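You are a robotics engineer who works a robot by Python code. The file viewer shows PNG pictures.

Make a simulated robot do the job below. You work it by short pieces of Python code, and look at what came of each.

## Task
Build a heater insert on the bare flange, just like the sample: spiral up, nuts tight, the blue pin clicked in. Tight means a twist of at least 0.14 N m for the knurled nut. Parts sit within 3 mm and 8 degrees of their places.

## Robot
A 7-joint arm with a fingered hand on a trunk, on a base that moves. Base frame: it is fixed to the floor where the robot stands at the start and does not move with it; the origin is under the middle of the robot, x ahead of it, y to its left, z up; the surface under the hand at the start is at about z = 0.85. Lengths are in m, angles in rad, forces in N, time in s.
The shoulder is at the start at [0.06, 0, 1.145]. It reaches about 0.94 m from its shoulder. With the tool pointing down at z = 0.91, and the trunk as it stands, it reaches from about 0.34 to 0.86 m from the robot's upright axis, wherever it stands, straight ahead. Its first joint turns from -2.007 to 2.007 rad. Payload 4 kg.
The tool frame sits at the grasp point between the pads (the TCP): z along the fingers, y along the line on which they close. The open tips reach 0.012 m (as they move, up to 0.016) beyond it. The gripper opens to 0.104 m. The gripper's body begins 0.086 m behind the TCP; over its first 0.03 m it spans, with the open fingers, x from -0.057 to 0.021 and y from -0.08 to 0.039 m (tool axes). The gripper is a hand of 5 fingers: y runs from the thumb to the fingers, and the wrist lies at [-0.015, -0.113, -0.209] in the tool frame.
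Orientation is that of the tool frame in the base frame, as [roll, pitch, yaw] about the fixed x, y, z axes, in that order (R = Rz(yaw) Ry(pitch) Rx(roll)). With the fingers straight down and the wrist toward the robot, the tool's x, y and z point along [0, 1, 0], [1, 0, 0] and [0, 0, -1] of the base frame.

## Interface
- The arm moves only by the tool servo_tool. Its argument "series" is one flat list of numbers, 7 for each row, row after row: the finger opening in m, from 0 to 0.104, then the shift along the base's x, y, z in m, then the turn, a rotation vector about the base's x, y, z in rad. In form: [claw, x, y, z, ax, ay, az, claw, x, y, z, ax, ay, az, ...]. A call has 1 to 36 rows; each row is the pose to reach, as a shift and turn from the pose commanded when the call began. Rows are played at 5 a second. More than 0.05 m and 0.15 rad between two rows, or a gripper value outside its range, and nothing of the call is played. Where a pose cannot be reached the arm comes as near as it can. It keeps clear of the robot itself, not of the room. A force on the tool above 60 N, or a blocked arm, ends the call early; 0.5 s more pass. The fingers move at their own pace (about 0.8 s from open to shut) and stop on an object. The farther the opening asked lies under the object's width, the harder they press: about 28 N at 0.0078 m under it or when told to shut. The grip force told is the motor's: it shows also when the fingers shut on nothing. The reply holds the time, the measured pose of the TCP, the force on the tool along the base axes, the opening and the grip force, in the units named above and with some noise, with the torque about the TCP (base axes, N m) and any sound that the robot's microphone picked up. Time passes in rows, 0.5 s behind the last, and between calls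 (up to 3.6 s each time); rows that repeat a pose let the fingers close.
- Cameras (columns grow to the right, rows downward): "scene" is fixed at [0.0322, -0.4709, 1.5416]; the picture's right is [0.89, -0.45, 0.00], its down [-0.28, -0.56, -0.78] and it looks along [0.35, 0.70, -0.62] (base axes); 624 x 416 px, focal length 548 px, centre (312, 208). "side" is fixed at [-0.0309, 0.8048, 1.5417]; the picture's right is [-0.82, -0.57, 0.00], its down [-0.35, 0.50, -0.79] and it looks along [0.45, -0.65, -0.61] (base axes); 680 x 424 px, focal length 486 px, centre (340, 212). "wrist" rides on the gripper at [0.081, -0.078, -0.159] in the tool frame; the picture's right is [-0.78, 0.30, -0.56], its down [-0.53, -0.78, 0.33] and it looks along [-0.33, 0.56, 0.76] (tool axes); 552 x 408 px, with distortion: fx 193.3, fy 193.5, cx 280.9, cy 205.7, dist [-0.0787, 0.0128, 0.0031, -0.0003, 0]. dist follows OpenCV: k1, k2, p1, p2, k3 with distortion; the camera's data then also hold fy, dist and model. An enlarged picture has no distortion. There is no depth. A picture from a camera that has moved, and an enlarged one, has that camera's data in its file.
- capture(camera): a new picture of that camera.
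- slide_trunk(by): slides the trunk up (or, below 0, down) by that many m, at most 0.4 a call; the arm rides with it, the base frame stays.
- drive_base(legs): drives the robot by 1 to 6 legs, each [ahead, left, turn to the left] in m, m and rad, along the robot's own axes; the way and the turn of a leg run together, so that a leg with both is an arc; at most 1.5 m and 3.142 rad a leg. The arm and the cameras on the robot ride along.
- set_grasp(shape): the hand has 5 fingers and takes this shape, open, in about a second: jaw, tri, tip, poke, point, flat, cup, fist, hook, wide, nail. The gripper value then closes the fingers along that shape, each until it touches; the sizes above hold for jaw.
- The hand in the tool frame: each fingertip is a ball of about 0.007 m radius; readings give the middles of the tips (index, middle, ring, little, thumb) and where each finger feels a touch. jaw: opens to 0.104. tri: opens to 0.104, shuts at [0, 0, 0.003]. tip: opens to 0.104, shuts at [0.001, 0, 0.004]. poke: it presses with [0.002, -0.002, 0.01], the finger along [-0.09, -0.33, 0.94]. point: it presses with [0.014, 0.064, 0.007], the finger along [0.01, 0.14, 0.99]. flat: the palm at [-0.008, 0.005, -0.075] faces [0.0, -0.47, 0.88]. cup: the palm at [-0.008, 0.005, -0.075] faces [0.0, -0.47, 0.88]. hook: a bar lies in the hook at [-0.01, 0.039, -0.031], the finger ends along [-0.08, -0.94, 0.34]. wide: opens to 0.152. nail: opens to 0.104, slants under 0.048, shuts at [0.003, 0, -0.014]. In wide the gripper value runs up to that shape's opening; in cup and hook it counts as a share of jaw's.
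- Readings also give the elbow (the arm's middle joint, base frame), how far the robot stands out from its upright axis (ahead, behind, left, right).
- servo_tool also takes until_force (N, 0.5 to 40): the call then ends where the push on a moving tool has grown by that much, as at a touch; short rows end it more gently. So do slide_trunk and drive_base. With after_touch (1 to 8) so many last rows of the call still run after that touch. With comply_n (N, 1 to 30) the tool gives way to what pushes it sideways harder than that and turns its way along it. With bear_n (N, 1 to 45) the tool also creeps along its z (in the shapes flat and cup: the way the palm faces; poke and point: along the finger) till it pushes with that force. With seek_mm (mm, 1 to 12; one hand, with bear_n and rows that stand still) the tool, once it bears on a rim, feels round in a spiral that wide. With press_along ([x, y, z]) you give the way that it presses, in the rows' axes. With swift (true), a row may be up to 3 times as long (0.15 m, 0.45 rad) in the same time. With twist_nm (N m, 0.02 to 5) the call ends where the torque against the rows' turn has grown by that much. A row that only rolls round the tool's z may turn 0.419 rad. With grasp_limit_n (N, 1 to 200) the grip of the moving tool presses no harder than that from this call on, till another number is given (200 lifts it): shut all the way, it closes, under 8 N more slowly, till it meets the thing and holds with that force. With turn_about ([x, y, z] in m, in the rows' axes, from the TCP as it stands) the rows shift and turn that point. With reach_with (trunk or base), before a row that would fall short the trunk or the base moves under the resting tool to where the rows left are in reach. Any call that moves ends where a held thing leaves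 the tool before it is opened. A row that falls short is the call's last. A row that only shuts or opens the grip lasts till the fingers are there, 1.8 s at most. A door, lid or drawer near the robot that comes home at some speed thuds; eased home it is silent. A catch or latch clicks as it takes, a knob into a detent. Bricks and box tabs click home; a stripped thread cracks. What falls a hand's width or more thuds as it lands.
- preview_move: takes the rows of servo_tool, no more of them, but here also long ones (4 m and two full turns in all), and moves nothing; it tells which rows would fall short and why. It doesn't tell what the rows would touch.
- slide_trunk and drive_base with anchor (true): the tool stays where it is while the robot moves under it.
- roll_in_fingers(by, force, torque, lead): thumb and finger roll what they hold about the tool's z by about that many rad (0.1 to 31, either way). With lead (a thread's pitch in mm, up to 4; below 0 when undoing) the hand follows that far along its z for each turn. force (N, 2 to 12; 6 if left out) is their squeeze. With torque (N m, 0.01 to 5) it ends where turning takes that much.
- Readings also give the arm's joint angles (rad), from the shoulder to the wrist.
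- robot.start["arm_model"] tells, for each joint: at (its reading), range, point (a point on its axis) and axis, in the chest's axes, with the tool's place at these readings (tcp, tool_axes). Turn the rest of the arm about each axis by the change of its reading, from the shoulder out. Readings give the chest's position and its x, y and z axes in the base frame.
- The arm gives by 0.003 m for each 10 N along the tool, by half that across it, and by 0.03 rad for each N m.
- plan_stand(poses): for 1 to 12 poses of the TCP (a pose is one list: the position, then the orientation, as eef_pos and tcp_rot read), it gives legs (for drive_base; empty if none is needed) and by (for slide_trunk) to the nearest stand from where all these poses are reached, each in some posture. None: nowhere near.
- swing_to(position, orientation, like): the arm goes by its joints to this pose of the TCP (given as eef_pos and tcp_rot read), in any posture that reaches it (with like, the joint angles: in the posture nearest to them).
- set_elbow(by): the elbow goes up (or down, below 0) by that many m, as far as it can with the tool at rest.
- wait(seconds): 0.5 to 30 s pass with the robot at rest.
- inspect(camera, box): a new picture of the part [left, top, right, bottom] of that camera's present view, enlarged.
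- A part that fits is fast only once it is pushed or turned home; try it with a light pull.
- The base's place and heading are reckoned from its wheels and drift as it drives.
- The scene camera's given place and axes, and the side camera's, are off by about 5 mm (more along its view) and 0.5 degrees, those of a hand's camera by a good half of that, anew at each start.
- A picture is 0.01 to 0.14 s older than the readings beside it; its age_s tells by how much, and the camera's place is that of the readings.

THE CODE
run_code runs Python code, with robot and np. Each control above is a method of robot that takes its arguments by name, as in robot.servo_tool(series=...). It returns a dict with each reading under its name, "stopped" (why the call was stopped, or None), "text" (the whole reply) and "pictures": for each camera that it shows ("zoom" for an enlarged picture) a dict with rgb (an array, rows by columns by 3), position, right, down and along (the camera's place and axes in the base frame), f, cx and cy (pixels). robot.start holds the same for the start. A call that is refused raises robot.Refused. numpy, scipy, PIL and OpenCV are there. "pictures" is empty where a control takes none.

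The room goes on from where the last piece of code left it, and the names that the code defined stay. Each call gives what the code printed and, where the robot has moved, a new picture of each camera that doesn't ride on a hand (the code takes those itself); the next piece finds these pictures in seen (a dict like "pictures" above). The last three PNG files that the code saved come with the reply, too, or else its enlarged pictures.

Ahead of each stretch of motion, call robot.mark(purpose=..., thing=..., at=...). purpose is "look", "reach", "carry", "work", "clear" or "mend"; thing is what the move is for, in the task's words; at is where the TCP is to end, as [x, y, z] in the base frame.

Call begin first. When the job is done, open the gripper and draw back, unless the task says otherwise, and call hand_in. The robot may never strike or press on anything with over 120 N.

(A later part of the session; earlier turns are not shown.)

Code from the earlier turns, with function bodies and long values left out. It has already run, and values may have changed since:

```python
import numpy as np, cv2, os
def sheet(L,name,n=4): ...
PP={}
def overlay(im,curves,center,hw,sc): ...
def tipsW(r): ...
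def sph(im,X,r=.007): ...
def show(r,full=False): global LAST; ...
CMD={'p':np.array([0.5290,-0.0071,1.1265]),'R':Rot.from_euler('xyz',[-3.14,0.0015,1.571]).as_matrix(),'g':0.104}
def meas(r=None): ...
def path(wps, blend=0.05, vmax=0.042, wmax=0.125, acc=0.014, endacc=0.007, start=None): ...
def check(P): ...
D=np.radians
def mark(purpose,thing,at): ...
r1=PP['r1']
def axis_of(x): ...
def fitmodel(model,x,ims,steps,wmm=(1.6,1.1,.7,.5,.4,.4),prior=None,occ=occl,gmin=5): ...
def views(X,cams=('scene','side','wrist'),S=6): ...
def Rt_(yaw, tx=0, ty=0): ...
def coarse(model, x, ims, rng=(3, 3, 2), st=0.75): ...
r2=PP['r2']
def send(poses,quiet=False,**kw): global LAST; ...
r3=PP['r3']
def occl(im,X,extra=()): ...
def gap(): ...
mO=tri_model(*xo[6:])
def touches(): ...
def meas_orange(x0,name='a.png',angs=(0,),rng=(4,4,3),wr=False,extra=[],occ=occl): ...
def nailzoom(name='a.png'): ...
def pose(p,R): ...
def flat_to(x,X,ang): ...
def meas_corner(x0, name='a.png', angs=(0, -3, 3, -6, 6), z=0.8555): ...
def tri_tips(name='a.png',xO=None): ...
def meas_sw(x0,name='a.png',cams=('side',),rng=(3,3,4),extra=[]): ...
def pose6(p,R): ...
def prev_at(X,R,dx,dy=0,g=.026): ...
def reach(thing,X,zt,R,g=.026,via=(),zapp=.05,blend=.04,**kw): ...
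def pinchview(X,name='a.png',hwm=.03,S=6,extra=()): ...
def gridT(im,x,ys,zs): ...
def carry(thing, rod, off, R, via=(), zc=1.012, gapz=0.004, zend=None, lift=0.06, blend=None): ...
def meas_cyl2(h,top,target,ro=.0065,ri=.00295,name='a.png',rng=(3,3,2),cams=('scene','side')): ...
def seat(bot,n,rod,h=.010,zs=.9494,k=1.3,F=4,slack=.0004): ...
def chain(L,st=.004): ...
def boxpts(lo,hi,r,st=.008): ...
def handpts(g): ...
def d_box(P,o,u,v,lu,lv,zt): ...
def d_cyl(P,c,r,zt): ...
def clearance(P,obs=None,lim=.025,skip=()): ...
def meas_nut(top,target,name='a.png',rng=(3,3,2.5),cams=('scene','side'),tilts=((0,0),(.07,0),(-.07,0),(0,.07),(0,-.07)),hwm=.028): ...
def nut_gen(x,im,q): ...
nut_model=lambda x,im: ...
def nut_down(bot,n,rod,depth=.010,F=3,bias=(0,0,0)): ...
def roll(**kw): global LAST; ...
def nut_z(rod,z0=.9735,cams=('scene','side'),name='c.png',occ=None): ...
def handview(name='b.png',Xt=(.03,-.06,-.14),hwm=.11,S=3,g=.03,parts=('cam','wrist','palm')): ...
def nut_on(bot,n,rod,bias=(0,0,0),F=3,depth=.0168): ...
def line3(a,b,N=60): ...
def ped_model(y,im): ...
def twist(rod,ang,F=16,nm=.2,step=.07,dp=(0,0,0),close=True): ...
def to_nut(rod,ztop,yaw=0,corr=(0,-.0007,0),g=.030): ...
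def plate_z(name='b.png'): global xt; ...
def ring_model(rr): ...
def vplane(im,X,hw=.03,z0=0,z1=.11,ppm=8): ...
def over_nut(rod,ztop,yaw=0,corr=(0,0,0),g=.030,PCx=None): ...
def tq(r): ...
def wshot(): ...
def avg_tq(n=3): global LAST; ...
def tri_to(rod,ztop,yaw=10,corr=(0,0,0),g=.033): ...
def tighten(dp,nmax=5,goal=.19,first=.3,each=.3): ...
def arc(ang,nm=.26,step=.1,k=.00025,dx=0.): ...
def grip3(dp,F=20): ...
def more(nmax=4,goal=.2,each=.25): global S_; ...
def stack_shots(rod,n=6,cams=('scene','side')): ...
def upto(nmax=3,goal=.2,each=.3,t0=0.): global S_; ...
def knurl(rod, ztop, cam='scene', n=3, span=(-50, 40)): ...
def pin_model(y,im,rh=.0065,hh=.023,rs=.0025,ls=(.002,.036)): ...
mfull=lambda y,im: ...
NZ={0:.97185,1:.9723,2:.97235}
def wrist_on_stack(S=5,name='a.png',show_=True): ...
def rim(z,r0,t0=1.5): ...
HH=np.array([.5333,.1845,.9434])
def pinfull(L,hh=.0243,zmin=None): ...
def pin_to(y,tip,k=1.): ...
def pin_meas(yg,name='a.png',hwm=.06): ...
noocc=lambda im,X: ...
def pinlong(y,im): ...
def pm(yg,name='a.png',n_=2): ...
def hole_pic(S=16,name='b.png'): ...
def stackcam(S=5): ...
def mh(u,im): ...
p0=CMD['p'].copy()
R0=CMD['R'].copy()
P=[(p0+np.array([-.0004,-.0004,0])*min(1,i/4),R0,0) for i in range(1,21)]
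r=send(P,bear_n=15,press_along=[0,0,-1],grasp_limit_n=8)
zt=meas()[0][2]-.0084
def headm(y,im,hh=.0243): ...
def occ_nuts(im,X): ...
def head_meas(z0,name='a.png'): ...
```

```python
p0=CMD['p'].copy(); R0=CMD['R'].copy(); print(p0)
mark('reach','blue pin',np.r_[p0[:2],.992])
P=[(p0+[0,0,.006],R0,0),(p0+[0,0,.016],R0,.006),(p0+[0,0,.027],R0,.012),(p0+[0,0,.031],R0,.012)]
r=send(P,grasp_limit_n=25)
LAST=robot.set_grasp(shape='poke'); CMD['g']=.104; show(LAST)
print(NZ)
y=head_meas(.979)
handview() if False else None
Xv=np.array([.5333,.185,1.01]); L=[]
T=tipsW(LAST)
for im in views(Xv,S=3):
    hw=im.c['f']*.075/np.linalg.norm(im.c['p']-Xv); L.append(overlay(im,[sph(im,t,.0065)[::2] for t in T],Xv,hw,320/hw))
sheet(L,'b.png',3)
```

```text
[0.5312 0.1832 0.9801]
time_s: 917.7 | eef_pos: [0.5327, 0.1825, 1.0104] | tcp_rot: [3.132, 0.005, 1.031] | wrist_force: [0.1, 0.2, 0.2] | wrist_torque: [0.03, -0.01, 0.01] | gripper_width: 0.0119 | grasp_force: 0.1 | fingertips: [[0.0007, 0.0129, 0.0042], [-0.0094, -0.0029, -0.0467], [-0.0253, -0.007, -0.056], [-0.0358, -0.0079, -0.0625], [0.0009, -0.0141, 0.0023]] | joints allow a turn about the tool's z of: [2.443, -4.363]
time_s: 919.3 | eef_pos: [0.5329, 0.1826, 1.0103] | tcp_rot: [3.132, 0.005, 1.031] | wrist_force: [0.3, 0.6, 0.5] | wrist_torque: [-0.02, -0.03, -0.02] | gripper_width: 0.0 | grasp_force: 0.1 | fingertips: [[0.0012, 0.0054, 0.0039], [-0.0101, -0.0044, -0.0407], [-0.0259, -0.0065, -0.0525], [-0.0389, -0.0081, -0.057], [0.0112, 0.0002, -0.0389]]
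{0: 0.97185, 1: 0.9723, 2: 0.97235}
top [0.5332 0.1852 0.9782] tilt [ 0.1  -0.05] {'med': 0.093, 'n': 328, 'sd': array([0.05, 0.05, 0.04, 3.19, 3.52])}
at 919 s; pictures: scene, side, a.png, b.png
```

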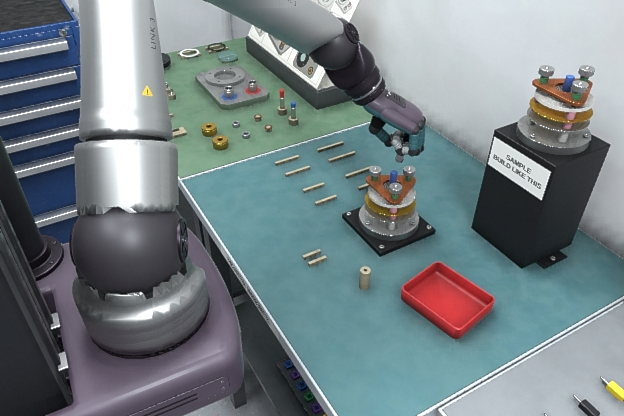

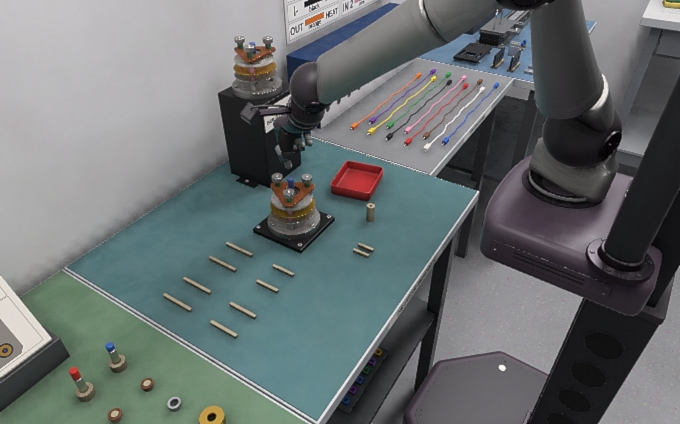

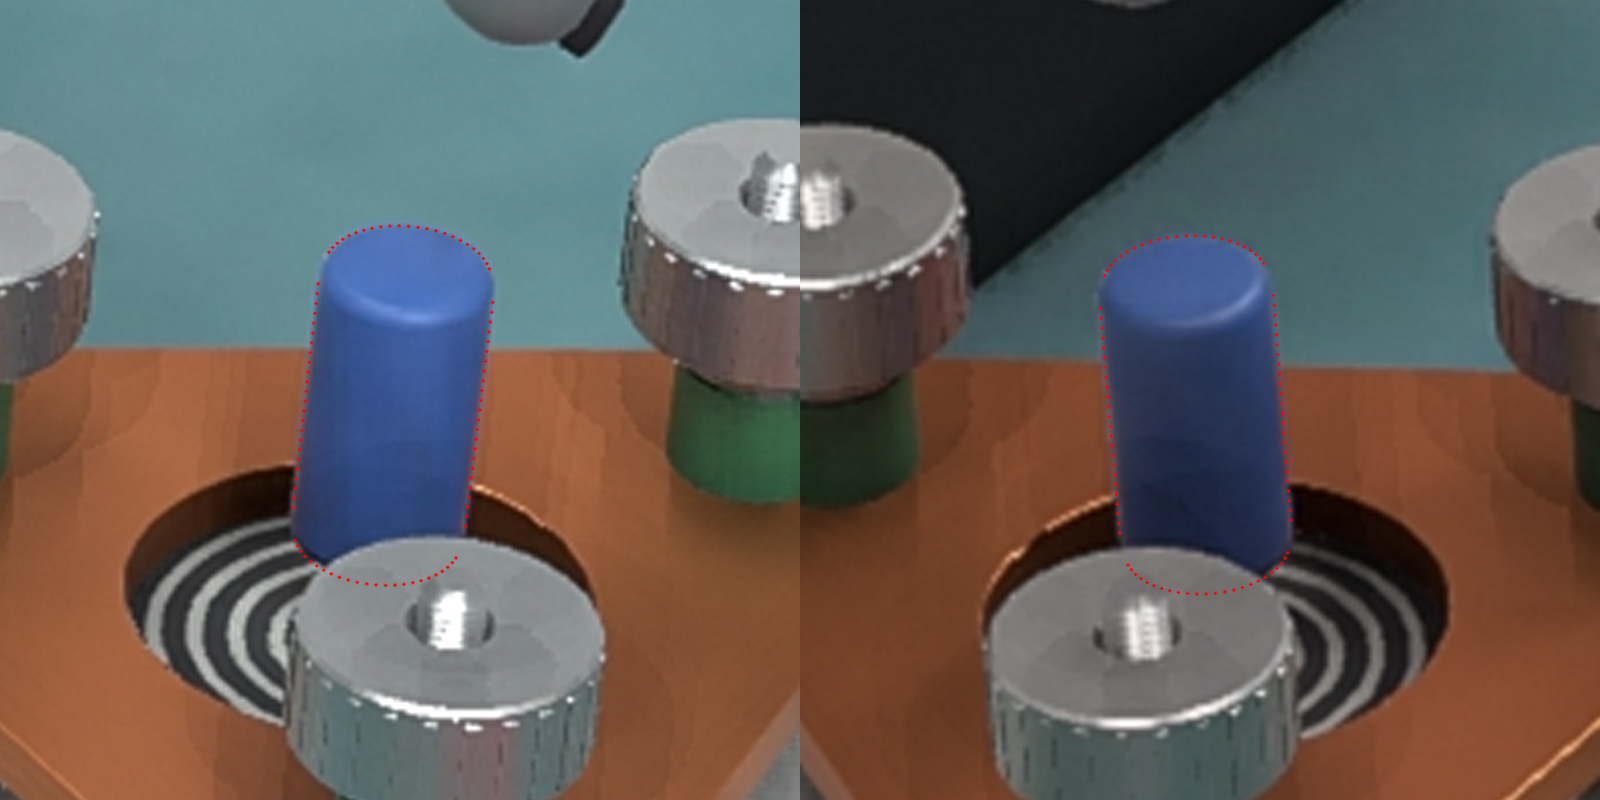

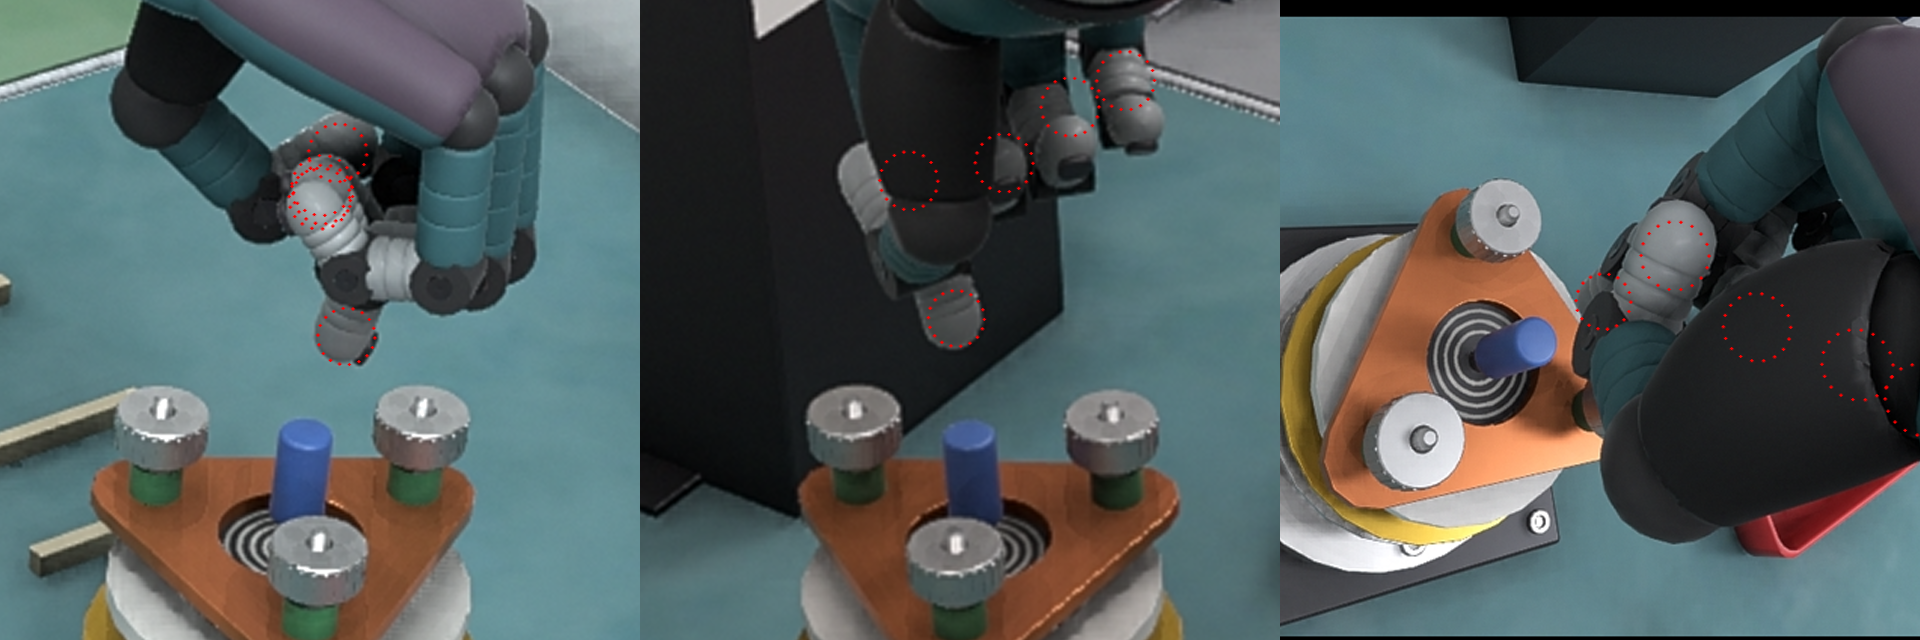

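```python
R0=CMD['R'].copy(); T=tipsW(LAST)
ty=R0[:,1].copy(); ty[2]=0
want=np.r_[y[:2],y[2]+.0064+.0035]-ty*.0022
d=want-T[0]; print(d)
p1=CMD['p']+d
mark('work','blue pin',p1-[0,0,.015])
P=path([(np.r_[p1[:2],p1[2]+.006],R0,0),(p1,R0,0)],blend=.005,vmax=.012,acc=.008,endacc=.005,start=(CMD['p'],R0,0))
r=send(P+[P[-1]])
Xv=np.array([.5332,.1852,.982]); L=[]; T=tipsW(LAST); print(np.round(T[0],4))
for im in views(Xv,('scene','side'),S=6):
    hw=im.c['f']*.025/np.linalg.norm(im.c['p']-Xv); L.append(overlay(im,[sph(im,T[0],.0064)[::2],np.array([[.5332,.1852,z] for z in np.arange(.978,.995,.002)])],Xv,hw,320/hw))
sheet(L,'b.png',2)
```

```text
[-0.0069  0.0055 -0.0183]
time_s: 920.5 | eef_pos: [0.5272, 0.1883, 0.9928] | tcp_rot: [3.132, 0.005, 1.031] | wrist_force: [-0.5, 0.9, -0.2] | wrist_torque: [0.0, -0.04, -0.01] | gripper_width: 0.0 | grasp_force: 0.0 | fingertips: [[0.0024, 0.0011, 0.0029], [-0.0088, -0.004, -0.0466], [-0.0252, -0.0072, -0.0547], [-0.0368, -0.0091, -0.0613], [0.0063, -0.0032, -0.0413]] | joints allow a turn about the tool's z of: [2.443, -4.363]
[0.5294 0.1898 0.9899]
at 920 s; pictures: scene, side, b.png
```

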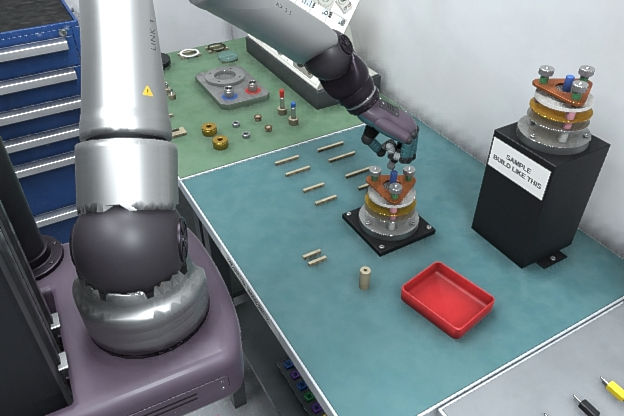

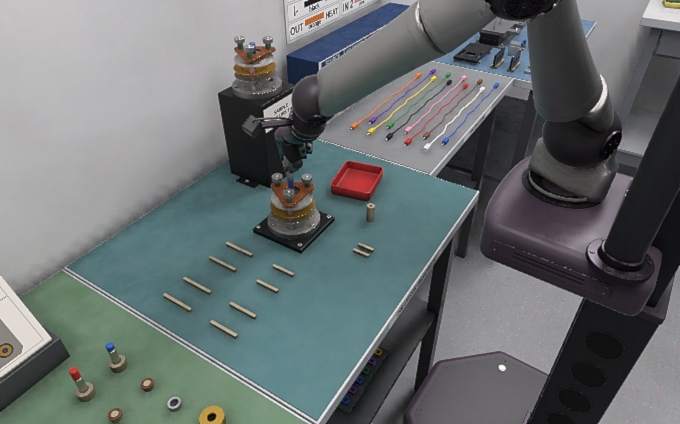

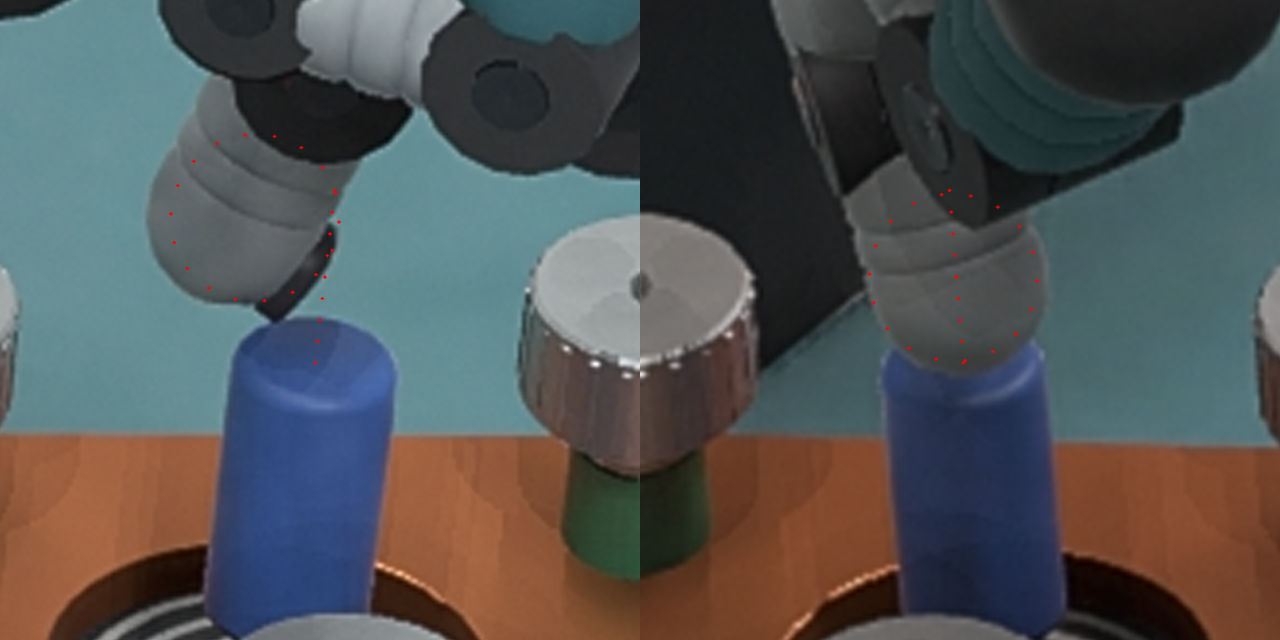

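```python
p0=CMD['p'].copy(); R0=CMD['R'].copy()
d=np.array([.0038,-.0038,0])
r=send([(p0+d*.6,R0,0),(p0+d+[0,0,-.001],R0,0),(p0+d+[0,0,-.003],R0,0)],quiet=True)
p0=CMD['p'].copy()
r=send([(p0,R0,0)]*13,bear_n=18,press_along=[0,0,-1]); print(r['stopped'],touches()); print(r['text'])
Xv=np.array([.5332,.1852,.97]); L=[]; T=tipsW(LAST); print(np.round(T[0],4))
for im in views(Xv,('scene','side','wrist'),S=6):
    hw=im.c['f']*.03/np.linalg.norm(im.c['p']-Xv); L.append(overlay(im,[headm(np.r_[.5332,.1852,.9677,0,0],im)[0][::2]],Xv,hw,320/hw))
sheet(L,'b.png',3)
```

```text
time_s: 924.3 | eef_pos: [0.5315, 0.1841, 0.9777] | tcp_rot: [3.126, -0.002, 1.028] | wrist_force: [-1.2, -2.1, 17.8] | mean force: [0.44, -1.55, 11.83] | wrist_torque: [0.03, -0.09, 0.02] | gripper_width: 0.0 | grasp_force: 0.1 | fingertips: [[0.0027, -0.0015, 0.0019], [-0.0088, -0.004, -0.0466], [-0.0252, -0.0072, -0.0547], [-0.0368, -0.0091, -0.0613], [0.0056, -0.0043, -0.041]] | touch: [[0.0041, 0.0021, 0.0094], -, -, -, -] | joints allow a turn about the tool's z of: [2.443, -4.363] | heard: snap
None [[1.4, 3.6, 7.5], None, None, None, None]
time_s: 924.3
eef_pos: [0.5315, 0.1841, 0.9777]
tcp_rot: [3.126, -0.002, 1.028]
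wrist_force: [-1.2, -2.1, 17.8]
mean force: [0.44, -1.55, 11.83]
wrist_torque: [0.03, -0.09, 0.02]
gripper_width: 0.0
grasp_force: 0.1
shape: poke
fingertips: [[0.0027, -0.0015, 0.0019], [-0.0088, -0.004, -0.0466], [-0.0252, -0.0072, -0.0547], [-0.0368, -0.0091, -0.0613], [0.0056, -0.0043, -0.041]]
touch: [[0.0041, 0.0021, 0.0094], -, -, -, -]
joint angles: [-1.157, 0.752, -0.792, 1.803, -0.188, 0.457, 1.299]
elbow: [0.1542, 0.2185, 1.4077]
joints allow a turn about the tool's z of: [2.443, -4.363]
trunk travel left (down, up): [-0.731, 0.259]
robot x, y, heading: [-0.0034, -0.0027, 0.003]
stands out: [0.578, 0.276, 0.296, 0.276]
chest position: [-0.0042, 0.0012, 1.1515]
chest axes: [[1.0, -0.0019, 0.0003], [0.0019, 1.0, -0.0011], [-0.0002, 0.0011, 1.0]]
heard: snap
[0.5316 0.1872 0.9758]
at 924 s; pictures: scene, side, b.png
```

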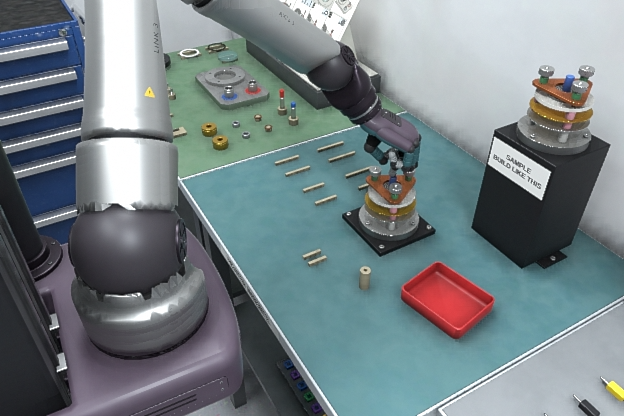

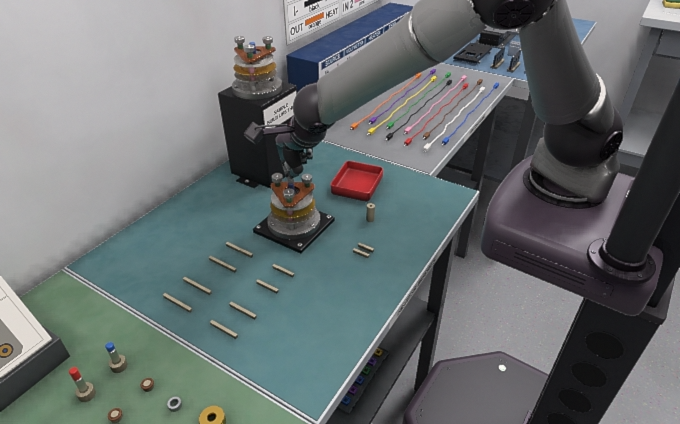

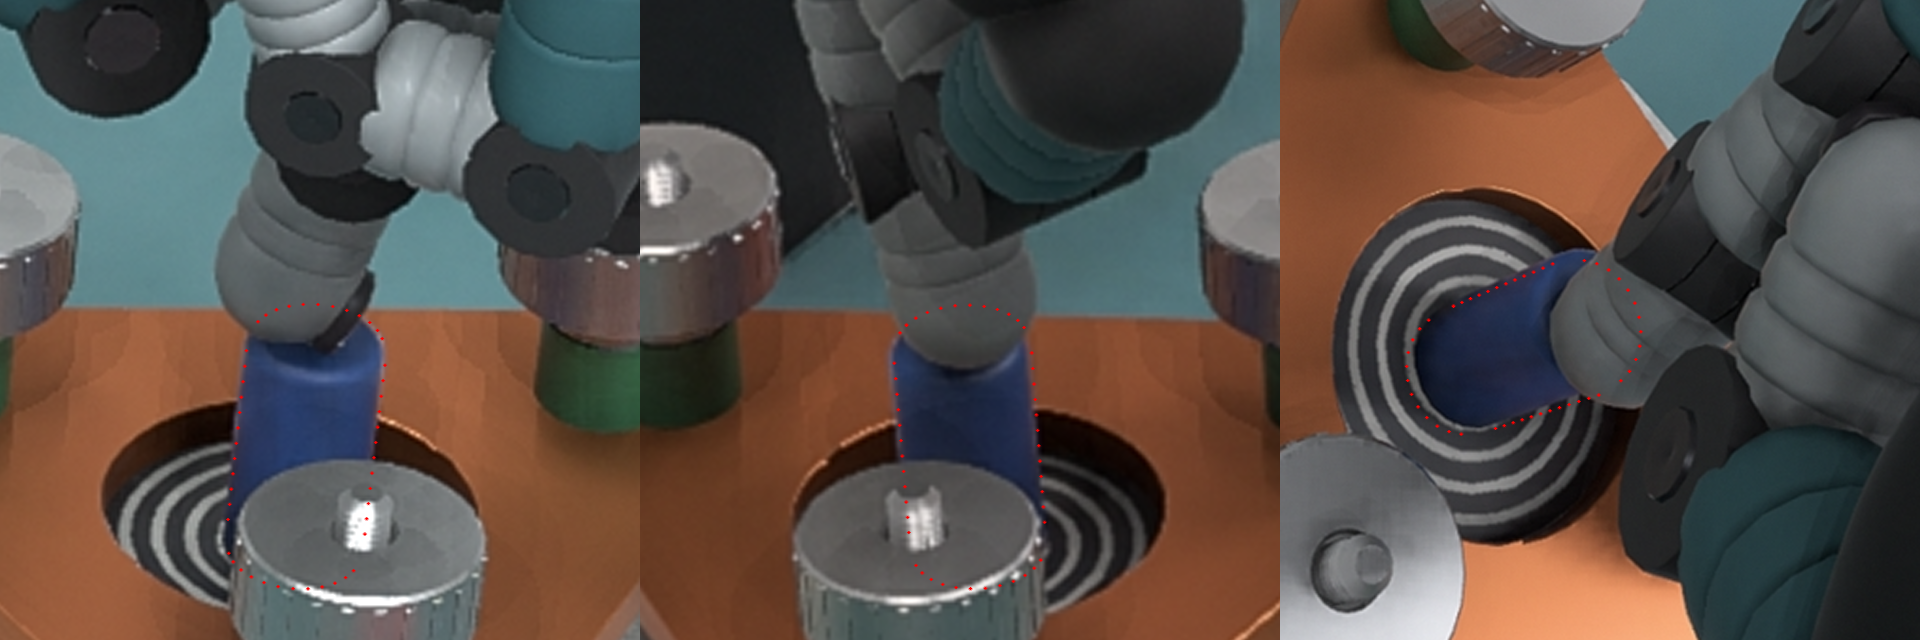

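```python
p0=CMD['p'].copy(); R0=CMD['R'].copy(); print(p0)
up=np.array([.5322,.1838,1.012])
mark('clear','blue pin',up)
P=path([(np.r_[p0[:2],.99],R0,0),(up,Rt_(-33),0)],blend=.01,vmax=.02,acc=.008,endacc=.008)
r=send(P)
NZd=NZ
def occ_nuts(im,X):
    o=occl(im,X).copy(); c=im.c['p']
    for i,q in enumerate((r1,r2,r3)):
        for z in np.linspace(NZ[i]-.010,NZ[i],6):
            t=(z-X[:,2])/(c[2]-X[:,2]); Q=X+(c-X)*t[:,None]; o|=(t>0)&(np.hypot(Q[:,0]-q[0],Q[:,1]-q[1])<.0122)
    return o
y=head_meas(.968)
print(plate_z('c.png'))
# the sample
SN=[PP['sn1'],PP['sn2'],PP['sn3']]; SC=np.mean(SN,0); print(SC, 'offset',SC[2]-r1[2])
Xs=np.r_[SC[:2],SC[2]-.02]; ims=sum([views(Xs,('scene','side'),S=6) for _ in range(2)],[])
def occ_s(im,X):
    o=np.zeros(len(X),bool); c=im.c['p']
    for q in SN:
        for z in np.linspace(q[2]-.026,q[2]-.002,10):
            t=(z-X[:,2])/(c[2]-X[:,2]); Q=X+(c-X)*t[:,None]; o|=(t>0)&(np.hypot(Q[:,0]-q[0],Q[:,1]-q[1])<.0122)
    return o
best=None
for dz in np.arange(-.012,-.004,.001):
    ys,info=fitmodel(headm,np.r_[SC[:2],SC[2]+dz,0,0],ims,[1e-3]*3+[.01]*2,wmm=(1.1,.8,.6,.4,.3,.3),occ=occ_s,prior=np.diag([.02,.02,.02,.3,.3]))
    if best is None or info['n']>best[1]['n']: best=(ys,info)
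ys=best[0]; print('sample pin',np.round(ys,5),best[1])
yo=coarse(mO,np.r_[SC[:2],SC[2]-.0275,0,0,D(2.9)],ims,(2,2,2),.5)
yo,info=fitmodel(mO,yo,ims,[1e-3]*3+[.01]*3,occ=occ_s); print('sample plate',np.round(yo,5),info)
L=[]
for im in ims[:2]:
    hw=im.c['f']*.055/np.linalg.norm(im.c['p']-Xs); Q=np.vstack([headm(ys,im)[0],mO(yo,im)[0]]); L.append(overlay(im,[Q[~occ_s(im,Q)]],Xs,hw,400/hw))
sheet(L,'b.png',2)
print('pin over plate: sample',ys[2]-yo[2],'mine',y[2]-.9483)
```

```text
[0.5281 0.1849 0.9723]
time_s: 925.9 | eef_pos: [0.5339, 0.1837, 1.008] | tcp_rot: [3.141, 0.007, 0.995] | wrist_force: [0.8, -0.9, -0.4] | wrist_torque: [-0.03, -0.02, 0.0] | gripper_width: 0.0 | grasp_force: 0.1 | fingertips: [[0.0018, 0.0, 0.0033], [-0.0088, -0.004, -0.0466], [-0.0252, -0.0072, -0.0547], [-0.0368, -0.0091, -0.0613], [0.0063, -0.0027, -0.041]] | joints allow a turn about the tool's z of: [2.443, -4.363]
top [0.5332 0.1853 0.9675] tilt [0.67 0.18] {'med': 0.078, 'n': 220, 'sd': array([0.05, 0.05, 0.05, 3.81, 4.  ])}
[0.5325 0.1855 0.9483] [-0.5004  0.1662] {'med': 0.099, 'n': 83, 'sd': array([0.09, 0.06, 0.06, 3.4 , 2.67])}
[ 0.5325  0.1855  0.9483 -0.0087  0.0029]
[0.7392 0.0451 1.1822] offset 0.2056388644042777
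sample pin [ 0.7391  0.045   1.1773 -0.002  -0.0044] {'med': 0.078, 'n': 240, 'sd': array([0.05, 0.05, 0.03, 3.71, 3.48])}
sample plate [ 0.7417  0.0467  1.1568 -0.0098  0.0003  0.0469] {'med': 0.076, 'n': 167, 'sd': array([0.07, 0.05, 0.05, 2.09, 2.24, 2.13])}
pin over plate: sample 0.020480216891470837 mine 0.019160654309110736
at 926 s; pictures: scene, side, a.png, c.png, b.png
```

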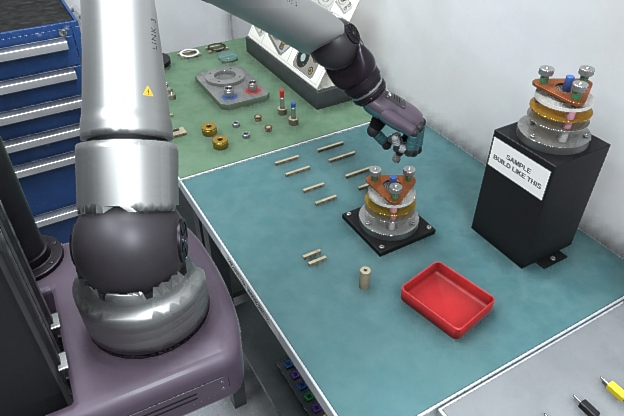

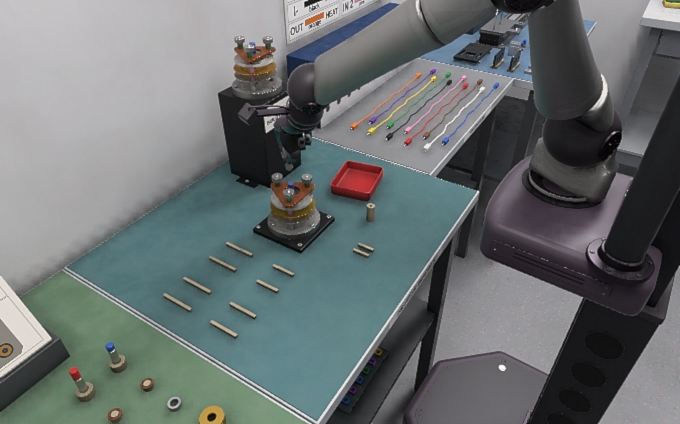

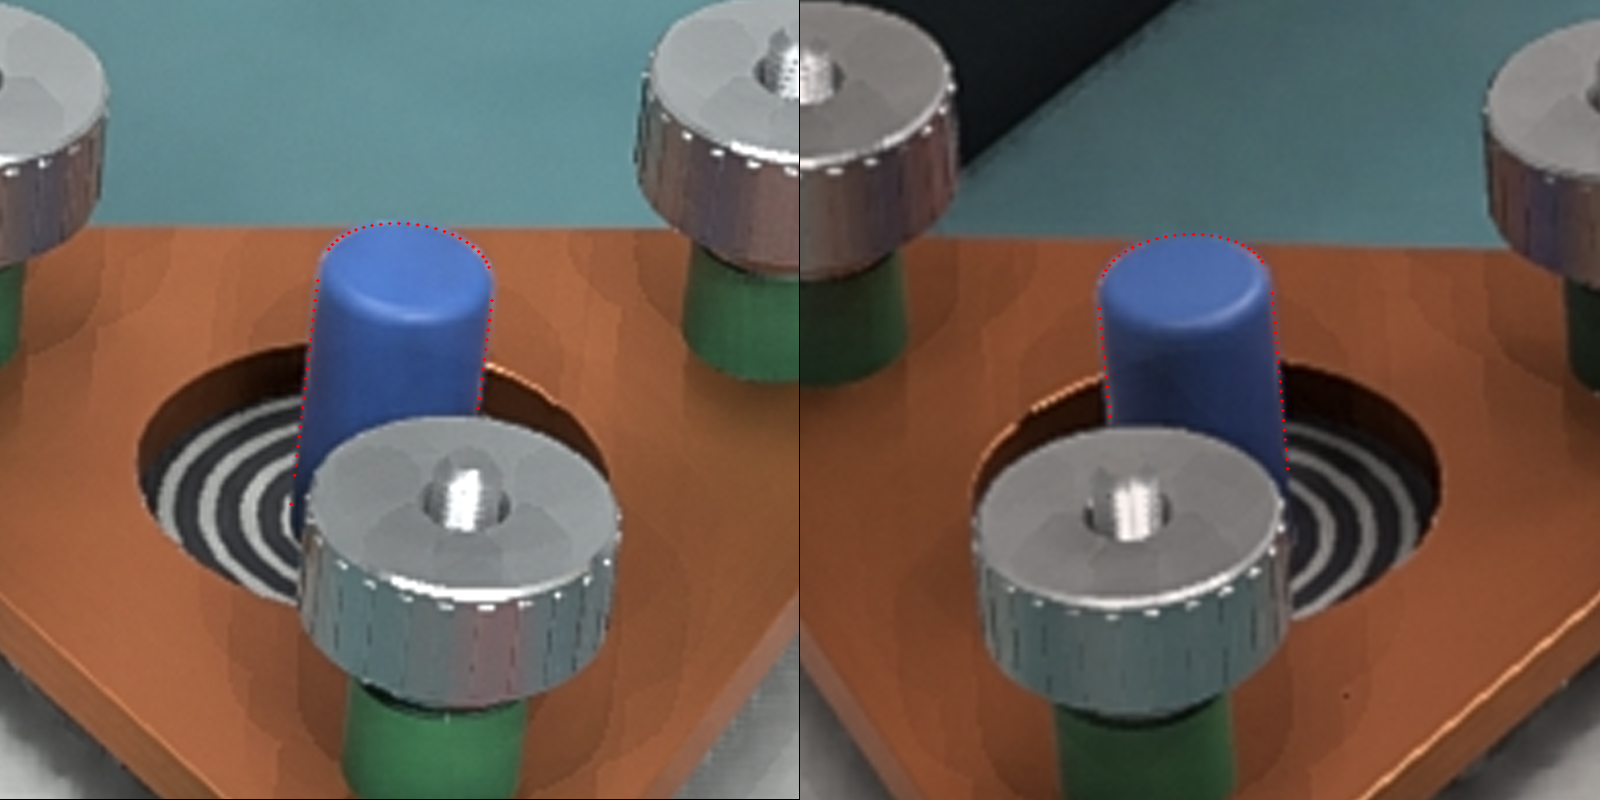

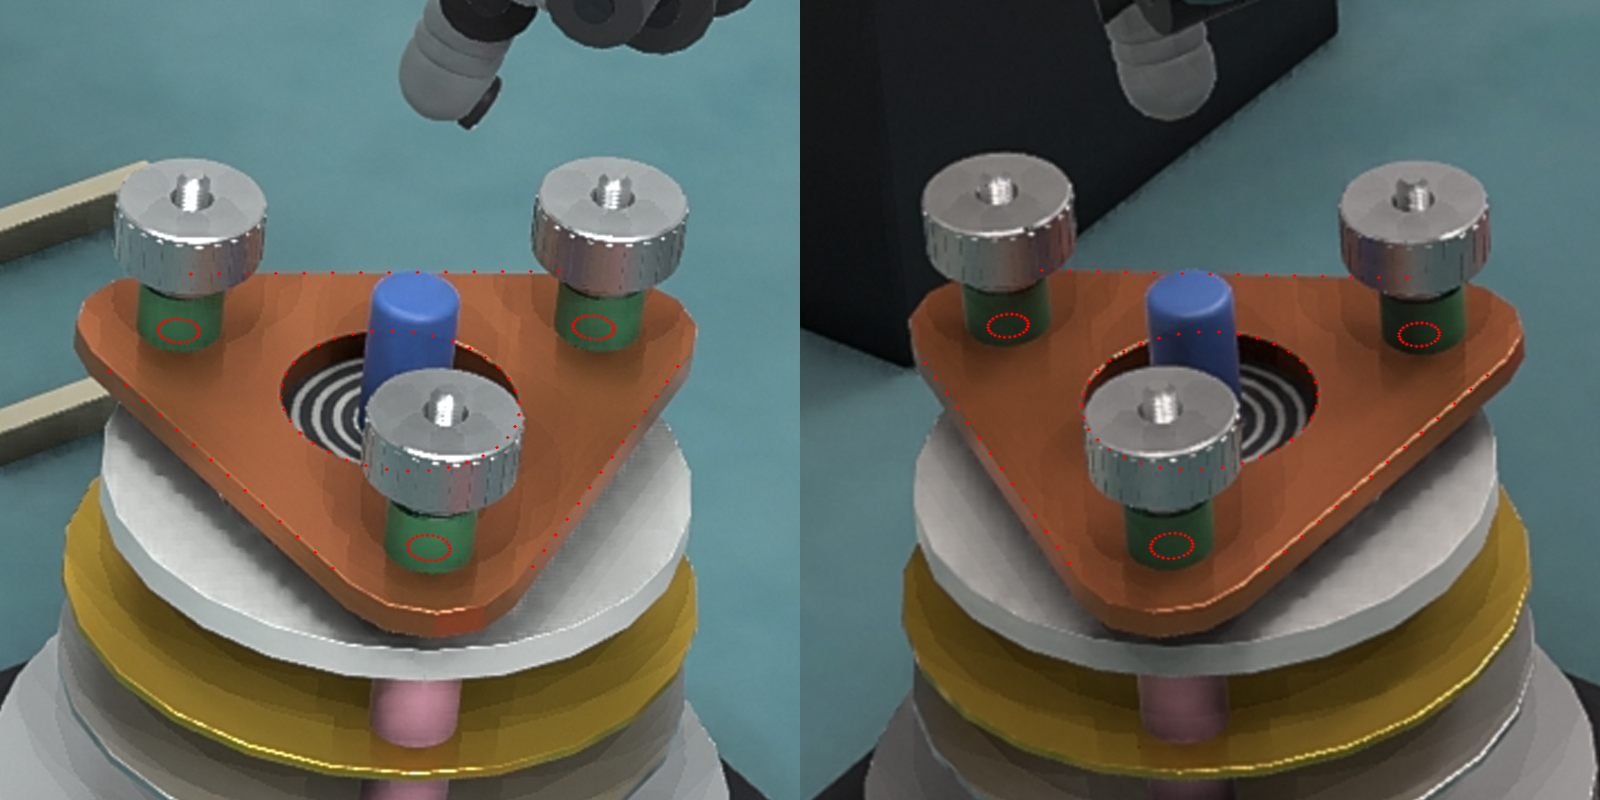

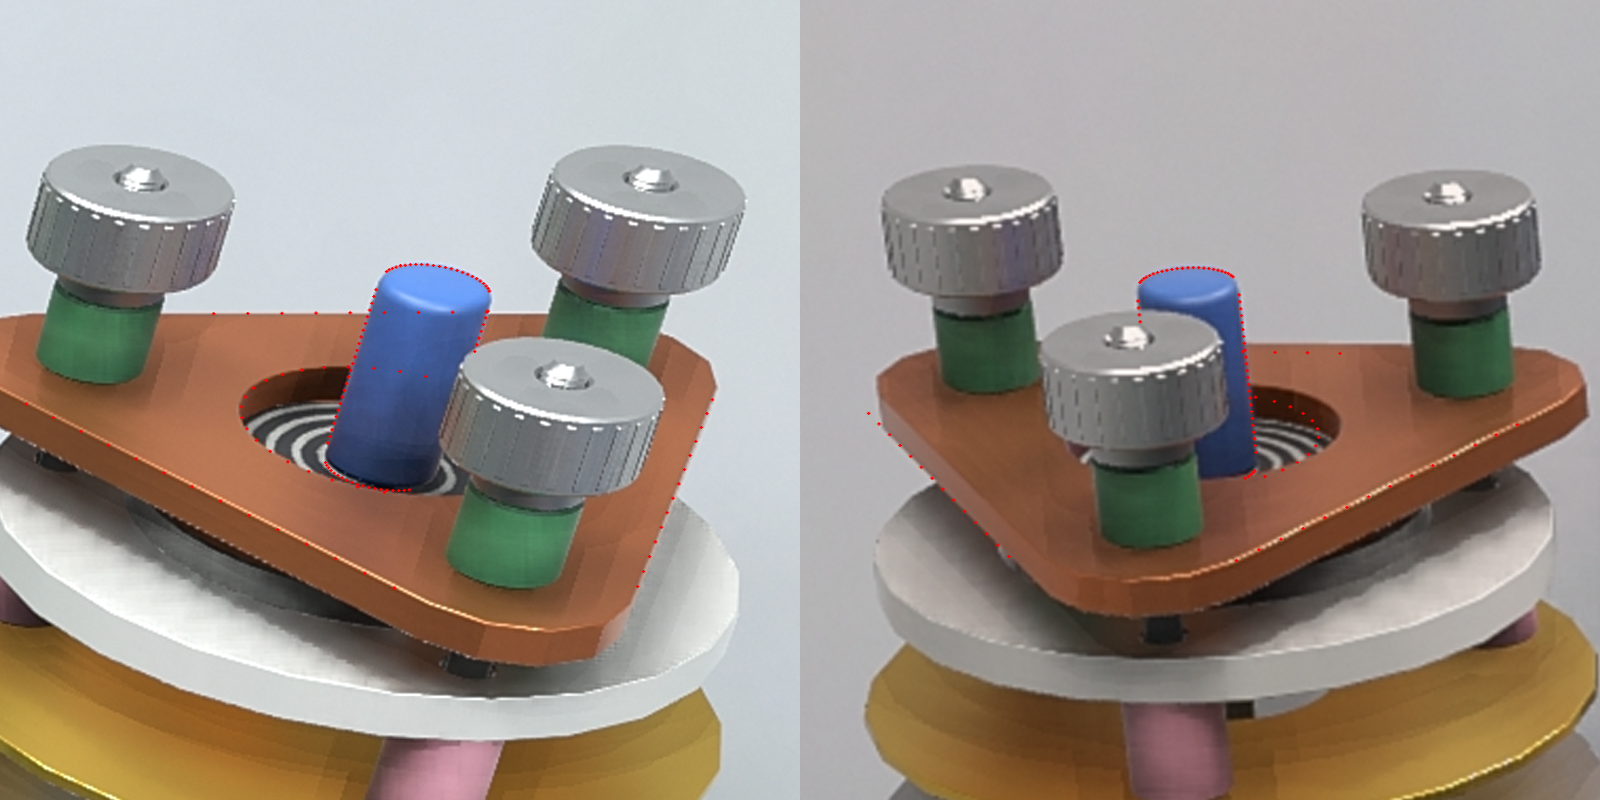

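```python
yseat=y.copy()
Rq=Rt_(-28,0,8)
Xq=np.r_[y[:2],y[2]-.0045]
tgt=Xq-Rq@np.array([.0006,-.0005,.0035])+[-.0012,-.0010,0]
mark('reach','blue pin',tgt)
LAST=robot.set_grasp(shape='tip'); CMD['g']=.104; show(LAST)
P=path([(np.r_[tgt[:2],1.0],Rq,.024),(np.r_[tgt[:2],.982],Rq,.021)],blend=.01,vmax=.012,wmax=.04,acc=.006,endacc=.005)
print(len(P),check(P),clearance(P,skip=[(k,'pin') for k in('thumb','index','curled')]))
r=send(P+[P[-1]],grasp_limit_n=12)
T=tipsW(LAST); print(np.round(T[[0,4]],4),np.round((T[0]+T[4])/2,4),gap())
pinchview(np.r_[y[:2],.974],'a.png',hwm=.04,extra=[np.array([np.r_[y[:2],z] for z in np.arange(.968,.99,.002)])])
```

```text
time_s: 926.8 | eef_pos: [0.534, 0.1836, 1.0077] | tcp_rot: [3.141, 0.007, 0.995] | wrist_force: [-0.8, 0.2, 0.0] | wrist_torque: [-0.01, -0.02, 0.02] | gripper_width: 0.0972 | grasp_force: 0.1 | fingertips: [[-0.0007, 0.0572, 0.0033], [-0.0088, -0.004, -0.0466], [-0.0252, -0.0072, -0.0547], [-0.0368, -0.0091, -0.0613], [0.0009, -0.0556, 0.0031]]
8 every row is in reach {('index', 'rods'): (np.float64(5.2), 7), ('thumb', 'rods'): (np.float64(4.5), 7), ('index', 'stack'): (np.float64(21.3), 7), ('thumb', 'stack'): (np.float64(20.6), 7), ('curled', 'rods'): (np.float64(24.2), 7)}
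time_s: 929.3 | eef_pos: [0.5332, 0.1823, 0.9792] | tcp_rot: [-3.141, -0.138, 1.082] | wrist_force: [-0.3, -0.4, 0.3] | wrist_torque: [0.02, -0.02, -0.02] | gripper_width: 0.0221 | grasp_force: 0.1 | fingertips: [[0.002, 0.0066, 0.0], [-0.0085, -0.004, -0.0501], [-0.0252, -0.0068, -0.0577], [-0.036, -0.0075, -0.0649], [0.0007, -0.0082, -0.0012]] | joints allow a turn about the tool's z of: [2.793, -1.047]
[[0.54   0.181  0.9795]
 [0.5262 0.1866 0.9805]] [0.5331 0.1838 0.98  ] 0.014905368160498419
at 929 s; pictures: scene, side, a.png
```

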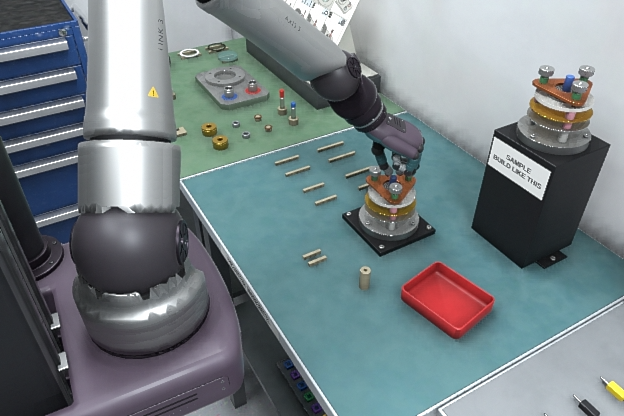

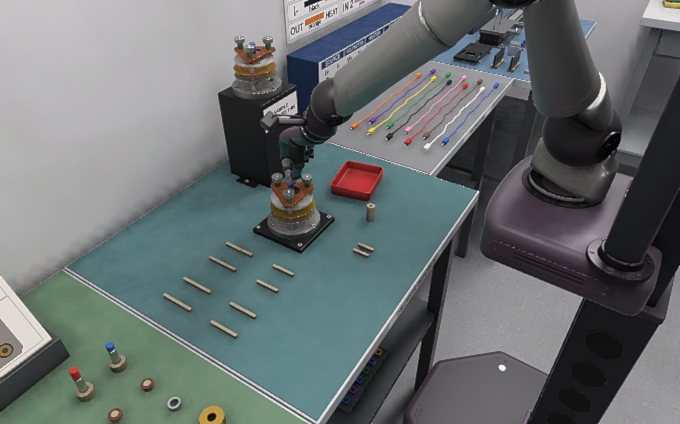

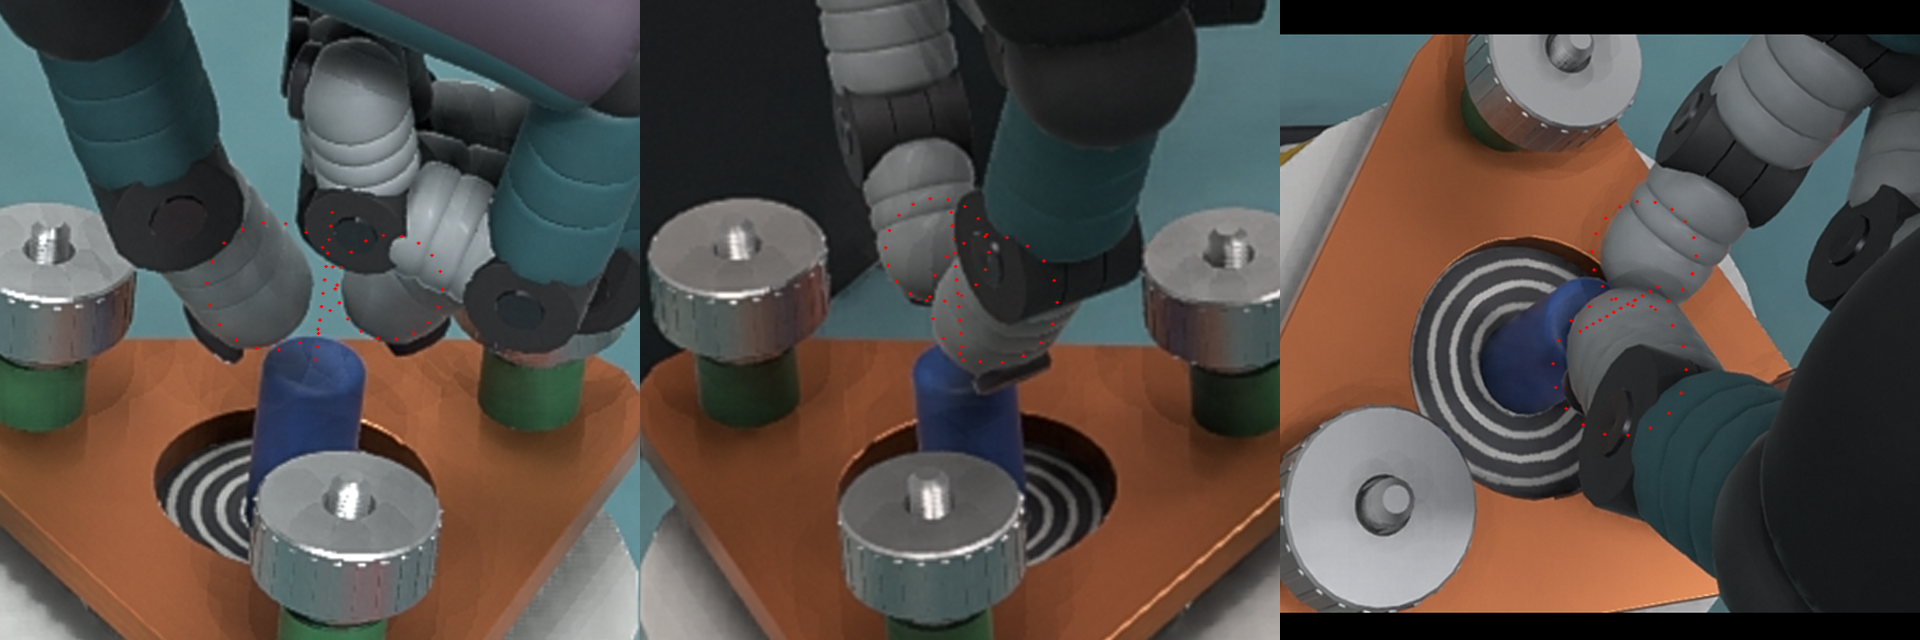

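```python
r=robot.wait(seconds=.5); show(r)
T=tipsW(LAST); print(np.round(T[[0,4]],4),np.round((T[0]+T[4])/2,4),gap())
pinchview(np.r_[y[:2],.974],'a.png',hwm=.04,extra=[np.array([np.r_[y[:2],z] for z in np.arange(.968,.99,.002)])])
```

```text
time_s: 929.8 | eef_pos: [0.5332, 0.1823, 0.9792] | tcp_rot: [-3.141, -0.138, 1.082] | wrist_force: [0.0, 0.2, 0.6] | mean force: [0.01, 0.17, 0.31] | wrist_torque: [-0.02, 0.01, 0.01] | gripper_width: 0.0197 | grasp_force: 0.0 | fingertips: [[0.0001, 0.0164, 0.0041], [-0.0087, -0.004, -0.0471], [-0.025, -0.0073, -0.0558], [-0.0365, -0.0079, -0.062], [0.0004, -0.0177, 0.0033]]
[[0.548  0.1752 0.9751]
 [0.518  0.1914 0.976 ]] [0.533  0.1833 0.9756] 0.034110702132908385
at 930 s; pictures: scene, side, a.png
```

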